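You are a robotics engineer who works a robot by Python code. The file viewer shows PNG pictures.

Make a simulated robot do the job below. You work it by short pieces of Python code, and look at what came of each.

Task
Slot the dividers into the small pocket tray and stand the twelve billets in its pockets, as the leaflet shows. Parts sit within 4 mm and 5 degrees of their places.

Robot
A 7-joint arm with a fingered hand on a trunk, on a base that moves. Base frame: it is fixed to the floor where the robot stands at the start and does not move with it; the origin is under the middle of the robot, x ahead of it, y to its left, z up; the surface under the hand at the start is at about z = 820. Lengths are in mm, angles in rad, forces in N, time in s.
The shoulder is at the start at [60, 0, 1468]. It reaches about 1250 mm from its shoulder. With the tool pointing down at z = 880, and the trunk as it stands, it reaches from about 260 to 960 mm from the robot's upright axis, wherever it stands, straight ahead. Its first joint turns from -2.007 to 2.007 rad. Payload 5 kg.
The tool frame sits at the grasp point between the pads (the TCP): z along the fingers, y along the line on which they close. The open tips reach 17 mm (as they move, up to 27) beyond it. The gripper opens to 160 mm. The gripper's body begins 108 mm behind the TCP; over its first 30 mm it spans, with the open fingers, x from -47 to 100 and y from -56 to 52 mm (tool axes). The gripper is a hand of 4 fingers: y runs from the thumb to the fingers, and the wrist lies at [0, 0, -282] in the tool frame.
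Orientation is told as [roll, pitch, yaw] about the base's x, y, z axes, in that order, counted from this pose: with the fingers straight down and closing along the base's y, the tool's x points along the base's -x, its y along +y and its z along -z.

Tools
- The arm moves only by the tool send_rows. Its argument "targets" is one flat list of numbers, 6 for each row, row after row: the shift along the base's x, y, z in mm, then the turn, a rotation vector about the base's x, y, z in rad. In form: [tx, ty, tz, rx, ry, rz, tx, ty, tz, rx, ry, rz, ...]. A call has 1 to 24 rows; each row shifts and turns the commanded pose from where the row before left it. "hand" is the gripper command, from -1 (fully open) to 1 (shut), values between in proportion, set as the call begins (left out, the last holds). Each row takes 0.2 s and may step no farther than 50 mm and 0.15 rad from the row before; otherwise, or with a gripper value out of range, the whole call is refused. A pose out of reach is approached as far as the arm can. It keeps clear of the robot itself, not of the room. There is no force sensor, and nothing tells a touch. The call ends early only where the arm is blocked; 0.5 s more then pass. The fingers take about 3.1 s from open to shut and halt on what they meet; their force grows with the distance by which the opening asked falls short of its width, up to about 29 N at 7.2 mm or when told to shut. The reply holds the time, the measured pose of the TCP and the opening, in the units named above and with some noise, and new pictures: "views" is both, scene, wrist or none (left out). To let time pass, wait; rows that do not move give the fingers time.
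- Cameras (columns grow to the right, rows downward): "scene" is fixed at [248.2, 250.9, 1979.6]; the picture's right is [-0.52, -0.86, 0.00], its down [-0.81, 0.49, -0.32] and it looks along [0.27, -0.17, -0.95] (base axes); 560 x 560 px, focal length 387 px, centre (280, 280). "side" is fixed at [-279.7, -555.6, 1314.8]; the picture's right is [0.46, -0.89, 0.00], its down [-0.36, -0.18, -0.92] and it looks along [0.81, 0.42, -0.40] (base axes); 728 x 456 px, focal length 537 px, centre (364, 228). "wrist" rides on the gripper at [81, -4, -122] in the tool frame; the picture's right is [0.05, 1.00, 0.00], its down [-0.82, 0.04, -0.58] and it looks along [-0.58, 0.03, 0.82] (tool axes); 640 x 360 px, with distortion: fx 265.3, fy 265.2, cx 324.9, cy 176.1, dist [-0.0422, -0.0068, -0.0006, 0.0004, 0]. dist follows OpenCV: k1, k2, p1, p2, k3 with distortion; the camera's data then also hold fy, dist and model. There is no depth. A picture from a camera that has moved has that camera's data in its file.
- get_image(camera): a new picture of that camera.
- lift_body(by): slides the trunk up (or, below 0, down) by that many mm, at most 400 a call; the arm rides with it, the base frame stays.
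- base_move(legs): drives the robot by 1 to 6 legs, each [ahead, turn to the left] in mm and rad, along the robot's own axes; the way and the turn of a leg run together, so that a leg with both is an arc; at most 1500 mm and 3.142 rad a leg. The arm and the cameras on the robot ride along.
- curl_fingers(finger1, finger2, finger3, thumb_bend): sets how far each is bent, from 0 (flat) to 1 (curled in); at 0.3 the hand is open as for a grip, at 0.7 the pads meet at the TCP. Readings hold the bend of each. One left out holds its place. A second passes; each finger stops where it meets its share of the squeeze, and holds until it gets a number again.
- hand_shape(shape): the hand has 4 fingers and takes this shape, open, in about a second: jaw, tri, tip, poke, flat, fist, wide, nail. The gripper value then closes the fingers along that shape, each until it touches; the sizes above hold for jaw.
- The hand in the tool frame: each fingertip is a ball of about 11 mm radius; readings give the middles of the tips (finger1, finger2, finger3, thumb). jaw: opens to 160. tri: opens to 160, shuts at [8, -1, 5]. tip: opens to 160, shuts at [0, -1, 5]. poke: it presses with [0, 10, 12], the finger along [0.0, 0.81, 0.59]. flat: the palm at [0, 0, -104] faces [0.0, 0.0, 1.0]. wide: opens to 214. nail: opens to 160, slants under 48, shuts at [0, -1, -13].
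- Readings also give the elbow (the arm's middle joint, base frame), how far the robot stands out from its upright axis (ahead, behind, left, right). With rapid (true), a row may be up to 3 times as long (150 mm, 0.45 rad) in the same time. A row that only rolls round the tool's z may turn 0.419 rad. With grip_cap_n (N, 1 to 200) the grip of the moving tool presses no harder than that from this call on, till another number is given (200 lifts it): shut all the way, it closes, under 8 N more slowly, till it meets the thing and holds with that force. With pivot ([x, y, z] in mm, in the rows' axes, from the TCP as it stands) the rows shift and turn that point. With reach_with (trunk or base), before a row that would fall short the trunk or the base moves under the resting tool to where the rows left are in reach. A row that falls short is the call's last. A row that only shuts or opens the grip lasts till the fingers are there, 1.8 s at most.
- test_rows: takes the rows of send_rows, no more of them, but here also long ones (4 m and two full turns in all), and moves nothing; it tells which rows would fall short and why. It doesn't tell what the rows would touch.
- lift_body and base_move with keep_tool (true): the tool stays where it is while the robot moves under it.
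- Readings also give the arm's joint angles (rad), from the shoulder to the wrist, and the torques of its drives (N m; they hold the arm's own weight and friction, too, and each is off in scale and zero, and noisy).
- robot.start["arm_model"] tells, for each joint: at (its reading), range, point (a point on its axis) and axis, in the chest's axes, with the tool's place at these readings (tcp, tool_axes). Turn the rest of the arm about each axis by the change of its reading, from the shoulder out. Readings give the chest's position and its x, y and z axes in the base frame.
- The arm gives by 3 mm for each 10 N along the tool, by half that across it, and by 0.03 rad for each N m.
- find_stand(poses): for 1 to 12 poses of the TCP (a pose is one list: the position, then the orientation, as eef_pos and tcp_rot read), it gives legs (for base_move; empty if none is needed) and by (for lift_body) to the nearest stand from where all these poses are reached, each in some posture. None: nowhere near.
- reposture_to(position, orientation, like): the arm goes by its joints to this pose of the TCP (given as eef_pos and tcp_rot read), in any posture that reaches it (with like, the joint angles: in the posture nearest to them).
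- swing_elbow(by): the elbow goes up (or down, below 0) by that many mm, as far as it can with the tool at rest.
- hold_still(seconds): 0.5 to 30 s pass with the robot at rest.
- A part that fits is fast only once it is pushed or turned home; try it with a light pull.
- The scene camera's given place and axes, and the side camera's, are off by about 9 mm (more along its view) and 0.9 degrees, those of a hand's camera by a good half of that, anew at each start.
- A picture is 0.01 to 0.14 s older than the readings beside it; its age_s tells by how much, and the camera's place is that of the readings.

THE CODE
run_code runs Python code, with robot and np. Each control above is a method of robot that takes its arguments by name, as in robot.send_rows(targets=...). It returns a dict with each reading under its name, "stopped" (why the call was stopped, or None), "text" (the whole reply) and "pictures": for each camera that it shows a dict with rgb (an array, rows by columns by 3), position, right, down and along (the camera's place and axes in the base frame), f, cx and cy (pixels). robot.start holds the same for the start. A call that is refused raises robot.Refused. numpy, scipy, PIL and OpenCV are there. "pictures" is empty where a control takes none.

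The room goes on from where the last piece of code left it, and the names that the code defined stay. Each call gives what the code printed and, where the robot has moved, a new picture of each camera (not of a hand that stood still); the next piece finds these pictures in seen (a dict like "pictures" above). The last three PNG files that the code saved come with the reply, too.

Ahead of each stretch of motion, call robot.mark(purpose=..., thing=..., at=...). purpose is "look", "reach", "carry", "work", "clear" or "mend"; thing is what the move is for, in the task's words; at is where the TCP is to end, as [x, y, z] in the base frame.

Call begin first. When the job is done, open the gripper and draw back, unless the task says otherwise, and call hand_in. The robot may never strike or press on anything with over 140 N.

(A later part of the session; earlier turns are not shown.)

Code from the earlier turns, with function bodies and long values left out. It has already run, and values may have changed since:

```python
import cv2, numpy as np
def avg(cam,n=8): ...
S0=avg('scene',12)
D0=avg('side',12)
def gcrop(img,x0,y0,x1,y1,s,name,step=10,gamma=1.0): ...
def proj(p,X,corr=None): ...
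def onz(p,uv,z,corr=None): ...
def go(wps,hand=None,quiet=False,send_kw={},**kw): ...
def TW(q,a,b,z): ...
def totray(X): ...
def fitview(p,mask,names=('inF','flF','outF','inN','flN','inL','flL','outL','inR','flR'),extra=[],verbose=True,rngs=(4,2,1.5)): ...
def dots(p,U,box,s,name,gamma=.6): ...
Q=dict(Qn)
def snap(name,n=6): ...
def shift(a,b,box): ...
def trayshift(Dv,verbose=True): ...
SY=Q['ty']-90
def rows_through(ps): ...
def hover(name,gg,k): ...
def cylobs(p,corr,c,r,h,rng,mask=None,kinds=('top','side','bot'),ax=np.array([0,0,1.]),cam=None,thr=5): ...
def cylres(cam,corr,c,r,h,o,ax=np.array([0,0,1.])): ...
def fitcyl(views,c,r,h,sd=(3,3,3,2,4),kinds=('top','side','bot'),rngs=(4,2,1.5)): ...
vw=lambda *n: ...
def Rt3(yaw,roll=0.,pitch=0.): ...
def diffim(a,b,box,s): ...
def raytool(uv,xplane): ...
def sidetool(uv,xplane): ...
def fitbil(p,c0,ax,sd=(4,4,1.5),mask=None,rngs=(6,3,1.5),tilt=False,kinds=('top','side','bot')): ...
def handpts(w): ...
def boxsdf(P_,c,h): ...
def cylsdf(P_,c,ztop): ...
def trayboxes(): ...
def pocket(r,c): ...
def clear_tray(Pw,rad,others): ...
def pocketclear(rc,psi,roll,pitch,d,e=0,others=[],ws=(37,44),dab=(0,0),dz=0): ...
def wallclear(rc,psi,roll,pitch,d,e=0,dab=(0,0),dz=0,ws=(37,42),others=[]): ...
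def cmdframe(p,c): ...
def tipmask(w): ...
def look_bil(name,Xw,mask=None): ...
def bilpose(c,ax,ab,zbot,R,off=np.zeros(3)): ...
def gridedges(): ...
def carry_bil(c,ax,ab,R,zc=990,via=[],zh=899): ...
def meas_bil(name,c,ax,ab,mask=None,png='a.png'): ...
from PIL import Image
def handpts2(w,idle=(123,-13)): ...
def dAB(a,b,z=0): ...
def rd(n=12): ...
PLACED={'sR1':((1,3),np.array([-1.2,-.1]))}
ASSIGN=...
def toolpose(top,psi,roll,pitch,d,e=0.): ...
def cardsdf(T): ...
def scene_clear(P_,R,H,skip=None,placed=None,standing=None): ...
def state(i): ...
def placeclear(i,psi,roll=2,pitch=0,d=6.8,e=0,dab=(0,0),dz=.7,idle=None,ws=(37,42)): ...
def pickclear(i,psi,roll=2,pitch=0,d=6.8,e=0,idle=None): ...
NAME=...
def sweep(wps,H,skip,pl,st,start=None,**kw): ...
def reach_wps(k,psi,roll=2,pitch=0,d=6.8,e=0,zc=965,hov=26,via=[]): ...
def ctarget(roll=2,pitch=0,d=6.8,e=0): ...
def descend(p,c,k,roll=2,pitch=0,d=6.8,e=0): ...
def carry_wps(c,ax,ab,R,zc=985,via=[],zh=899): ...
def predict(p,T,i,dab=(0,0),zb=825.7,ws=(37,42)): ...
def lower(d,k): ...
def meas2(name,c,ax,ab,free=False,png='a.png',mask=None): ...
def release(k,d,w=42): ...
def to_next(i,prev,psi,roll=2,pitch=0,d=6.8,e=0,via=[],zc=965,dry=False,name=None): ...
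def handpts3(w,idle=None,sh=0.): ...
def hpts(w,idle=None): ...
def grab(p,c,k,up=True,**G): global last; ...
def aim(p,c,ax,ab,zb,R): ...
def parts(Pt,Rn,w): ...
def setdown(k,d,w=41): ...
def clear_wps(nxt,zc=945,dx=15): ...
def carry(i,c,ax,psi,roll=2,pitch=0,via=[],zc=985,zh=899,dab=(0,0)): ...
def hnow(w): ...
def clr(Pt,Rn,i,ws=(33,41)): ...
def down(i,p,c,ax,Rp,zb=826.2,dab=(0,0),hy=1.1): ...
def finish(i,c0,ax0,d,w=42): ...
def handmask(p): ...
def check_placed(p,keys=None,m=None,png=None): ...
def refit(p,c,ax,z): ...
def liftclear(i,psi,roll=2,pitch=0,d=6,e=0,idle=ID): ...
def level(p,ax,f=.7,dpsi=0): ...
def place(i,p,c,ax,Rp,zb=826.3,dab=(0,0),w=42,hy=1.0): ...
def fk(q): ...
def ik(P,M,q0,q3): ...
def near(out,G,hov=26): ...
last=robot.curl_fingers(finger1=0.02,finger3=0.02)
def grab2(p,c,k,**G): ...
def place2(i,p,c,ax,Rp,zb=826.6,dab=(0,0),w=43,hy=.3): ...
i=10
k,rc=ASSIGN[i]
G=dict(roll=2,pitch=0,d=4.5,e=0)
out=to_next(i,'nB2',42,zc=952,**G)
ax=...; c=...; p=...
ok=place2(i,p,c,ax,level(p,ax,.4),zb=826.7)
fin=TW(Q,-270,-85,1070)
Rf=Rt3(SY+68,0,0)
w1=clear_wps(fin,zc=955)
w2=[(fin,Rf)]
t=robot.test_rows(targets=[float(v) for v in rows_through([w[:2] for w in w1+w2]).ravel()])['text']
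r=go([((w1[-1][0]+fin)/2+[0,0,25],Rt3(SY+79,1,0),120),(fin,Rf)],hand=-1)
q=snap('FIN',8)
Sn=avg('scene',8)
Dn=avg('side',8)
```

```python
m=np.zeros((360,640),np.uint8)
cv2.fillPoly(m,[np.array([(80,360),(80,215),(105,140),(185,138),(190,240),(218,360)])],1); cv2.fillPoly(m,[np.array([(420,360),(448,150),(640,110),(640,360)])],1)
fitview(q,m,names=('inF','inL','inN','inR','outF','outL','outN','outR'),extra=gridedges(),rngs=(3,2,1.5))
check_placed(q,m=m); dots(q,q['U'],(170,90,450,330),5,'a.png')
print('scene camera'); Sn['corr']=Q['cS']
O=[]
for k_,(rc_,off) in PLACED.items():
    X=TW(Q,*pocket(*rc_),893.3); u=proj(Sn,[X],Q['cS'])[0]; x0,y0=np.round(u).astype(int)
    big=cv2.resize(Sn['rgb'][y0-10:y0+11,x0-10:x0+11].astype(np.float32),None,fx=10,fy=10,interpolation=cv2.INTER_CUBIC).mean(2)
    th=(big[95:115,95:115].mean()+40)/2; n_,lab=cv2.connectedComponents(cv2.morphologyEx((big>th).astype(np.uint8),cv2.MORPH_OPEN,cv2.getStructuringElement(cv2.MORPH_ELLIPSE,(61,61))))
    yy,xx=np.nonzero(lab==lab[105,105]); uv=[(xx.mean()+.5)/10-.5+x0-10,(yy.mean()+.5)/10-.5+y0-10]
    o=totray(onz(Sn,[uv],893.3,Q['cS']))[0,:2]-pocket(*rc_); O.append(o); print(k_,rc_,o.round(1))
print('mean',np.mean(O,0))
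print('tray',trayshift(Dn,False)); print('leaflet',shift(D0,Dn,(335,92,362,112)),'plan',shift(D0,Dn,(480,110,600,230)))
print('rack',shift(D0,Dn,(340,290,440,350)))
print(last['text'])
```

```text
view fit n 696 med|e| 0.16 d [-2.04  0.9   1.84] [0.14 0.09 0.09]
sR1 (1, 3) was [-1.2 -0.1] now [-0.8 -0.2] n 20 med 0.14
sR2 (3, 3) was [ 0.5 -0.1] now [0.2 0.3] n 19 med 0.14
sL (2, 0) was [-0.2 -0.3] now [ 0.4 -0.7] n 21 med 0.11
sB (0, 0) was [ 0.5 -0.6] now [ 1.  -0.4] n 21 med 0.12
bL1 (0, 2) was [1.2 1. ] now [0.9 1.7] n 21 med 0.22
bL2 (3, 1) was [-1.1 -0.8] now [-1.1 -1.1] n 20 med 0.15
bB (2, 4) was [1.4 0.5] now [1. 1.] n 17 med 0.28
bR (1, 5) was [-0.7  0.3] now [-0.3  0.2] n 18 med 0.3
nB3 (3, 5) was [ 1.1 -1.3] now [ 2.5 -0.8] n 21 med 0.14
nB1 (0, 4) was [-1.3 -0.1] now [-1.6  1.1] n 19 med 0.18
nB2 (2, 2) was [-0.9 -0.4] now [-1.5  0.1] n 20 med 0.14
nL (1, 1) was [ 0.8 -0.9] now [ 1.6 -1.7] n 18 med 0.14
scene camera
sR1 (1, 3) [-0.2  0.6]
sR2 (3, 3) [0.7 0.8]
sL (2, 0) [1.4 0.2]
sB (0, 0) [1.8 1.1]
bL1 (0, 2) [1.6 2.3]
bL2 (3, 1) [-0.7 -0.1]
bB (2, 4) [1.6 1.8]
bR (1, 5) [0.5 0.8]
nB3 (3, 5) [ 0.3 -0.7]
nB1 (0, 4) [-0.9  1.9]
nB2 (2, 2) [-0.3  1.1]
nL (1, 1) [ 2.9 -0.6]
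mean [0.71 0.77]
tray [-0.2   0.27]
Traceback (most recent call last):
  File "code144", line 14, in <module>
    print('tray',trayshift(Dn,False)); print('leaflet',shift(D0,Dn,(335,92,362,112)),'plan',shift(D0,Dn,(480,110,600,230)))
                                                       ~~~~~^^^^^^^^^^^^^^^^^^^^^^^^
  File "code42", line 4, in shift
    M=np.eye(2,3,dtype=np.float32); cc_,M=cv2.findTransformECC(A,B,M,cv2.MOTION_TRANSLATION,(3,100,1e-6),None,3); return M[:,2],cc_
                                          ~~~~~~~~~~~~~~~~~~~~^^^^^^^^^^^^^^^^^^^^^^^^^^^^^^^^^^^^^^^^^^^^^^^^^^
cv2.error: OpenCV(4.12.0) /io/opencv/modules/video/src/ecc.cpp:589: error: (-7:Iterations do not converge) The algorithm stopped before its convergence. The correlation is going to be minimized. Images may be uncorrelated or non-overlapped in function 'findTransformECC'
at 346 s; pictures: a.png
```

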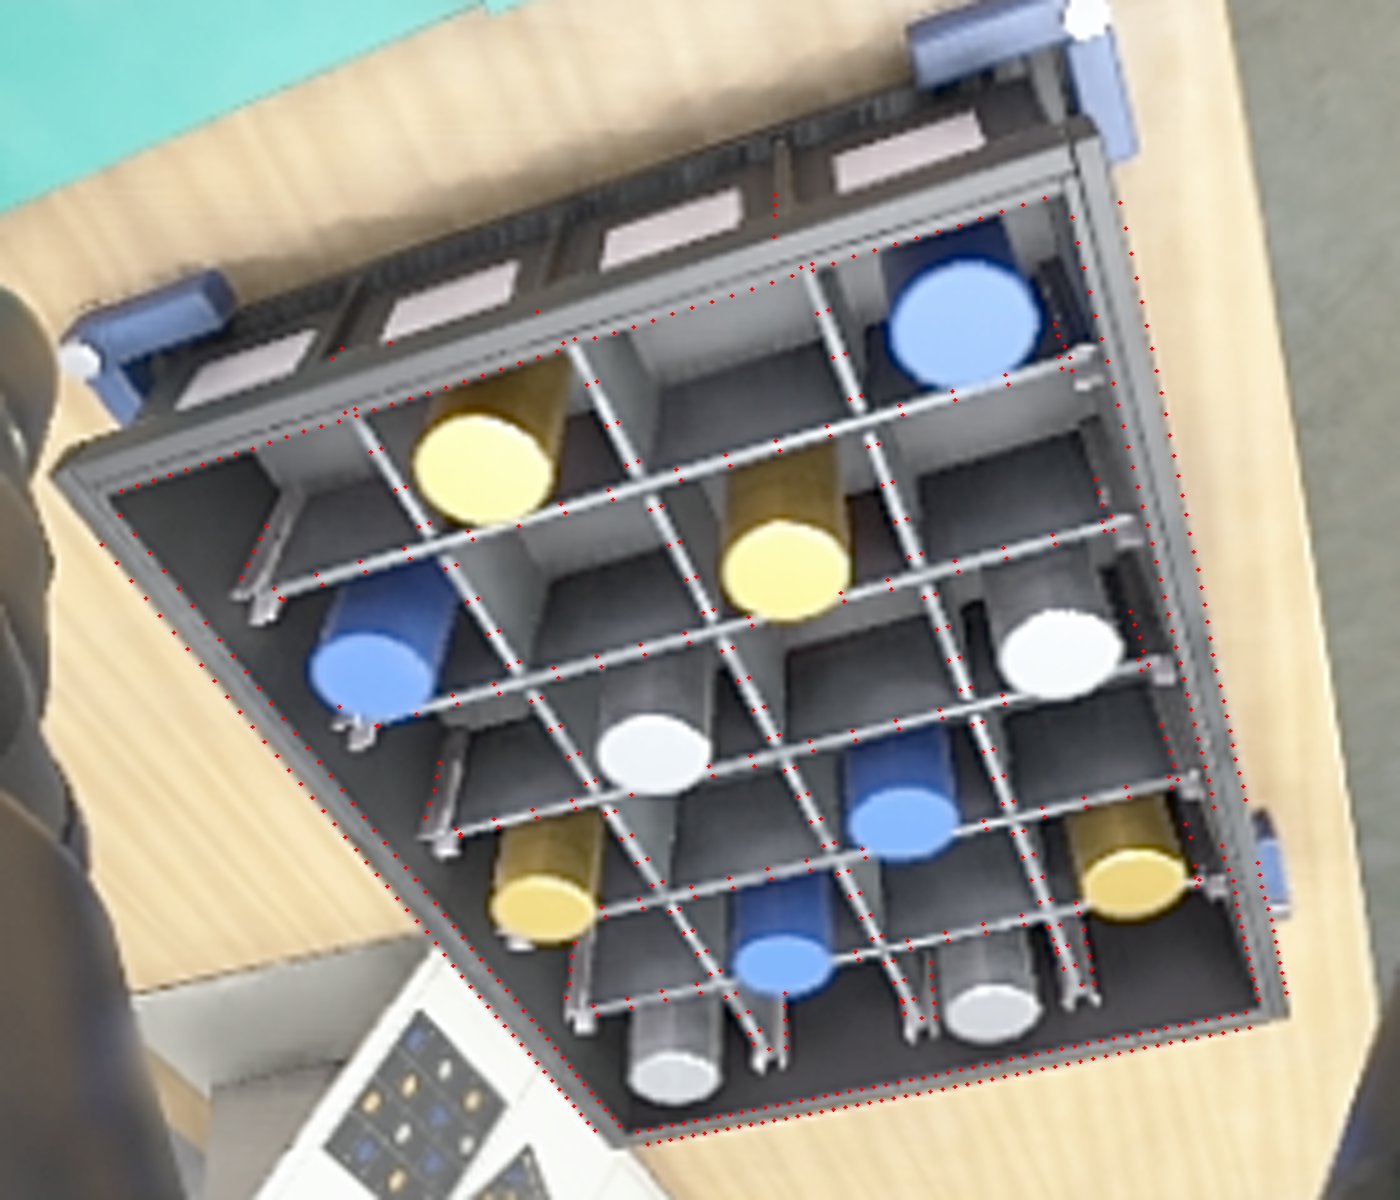

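```python
for nm,A_,B_,box in(('leaflet',S0,Sn,(75,175,215,235)),('plan',D0,Dn,(480,110,600,230)),('rack',S0,Sn,(343,216,372,262))):
    try: print(nm,shift(A_,B_,box))
    except Exception as e: print(nm,'no match')
print(last['text'])
```

```text
leaflet (array([ 0., -0.], dtype=float32), 0.9996503124092948)
plan (array([-0.07,  0.  ], dtype=float32), 0.8808997080174257)
rack (array([-0.27,  0.31], dtype=float32), 0.48452005470145654)
time_s: 346.1
eef_pos: [375.9, -121.7, 1067.5]
tcp_rot: [0.006, 0.0, 0.794]
grip_width: 160.1
shape: tip
bend: [0.02, 0.3, 0.01, 0.3]
fingertips: [[29.7, 123.1, -13.0], [-0.4, 90.8, 6.1], [-29.7, 124.7, -15.2], [0.2, -93.6, 4.2]]
joint angles: [-0.065, 0.798, -0.447, 2.56, -1.117, -0.354, -1.532]
joint torques: [-4.34, -24.01, -7.68, 1.71, 0.61, 0.45, 0.32]
elbow: [443.8, 6.0, 1788.5]
out of reach, approached as far as the arm can: row 12 (row 12: joint 4 at its end (1 is at the shoulder); short by 9.0 mm and 0.017 rad)
joints allow a turn about the tool's z of: [6.283, -1.745]
trunk travel left (down, up): [-822.0, 168.0]
robot x, y, heading: [-2.9, 1.0, 0.004]
stands out: [531.0, 310.0, 350.0, 350.0]
chest position: [0.5, -0.3, 1467.5]
chest axes: [[1.0, 0.0001, -0.0001], [-0.0001, 1.0, -0.0004], [0.0001, 0.0004, 1.0]]
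at 346 s; pictures: none, as the robot has not moved
```

Request:
hand_in()

```text
Handed in.
```

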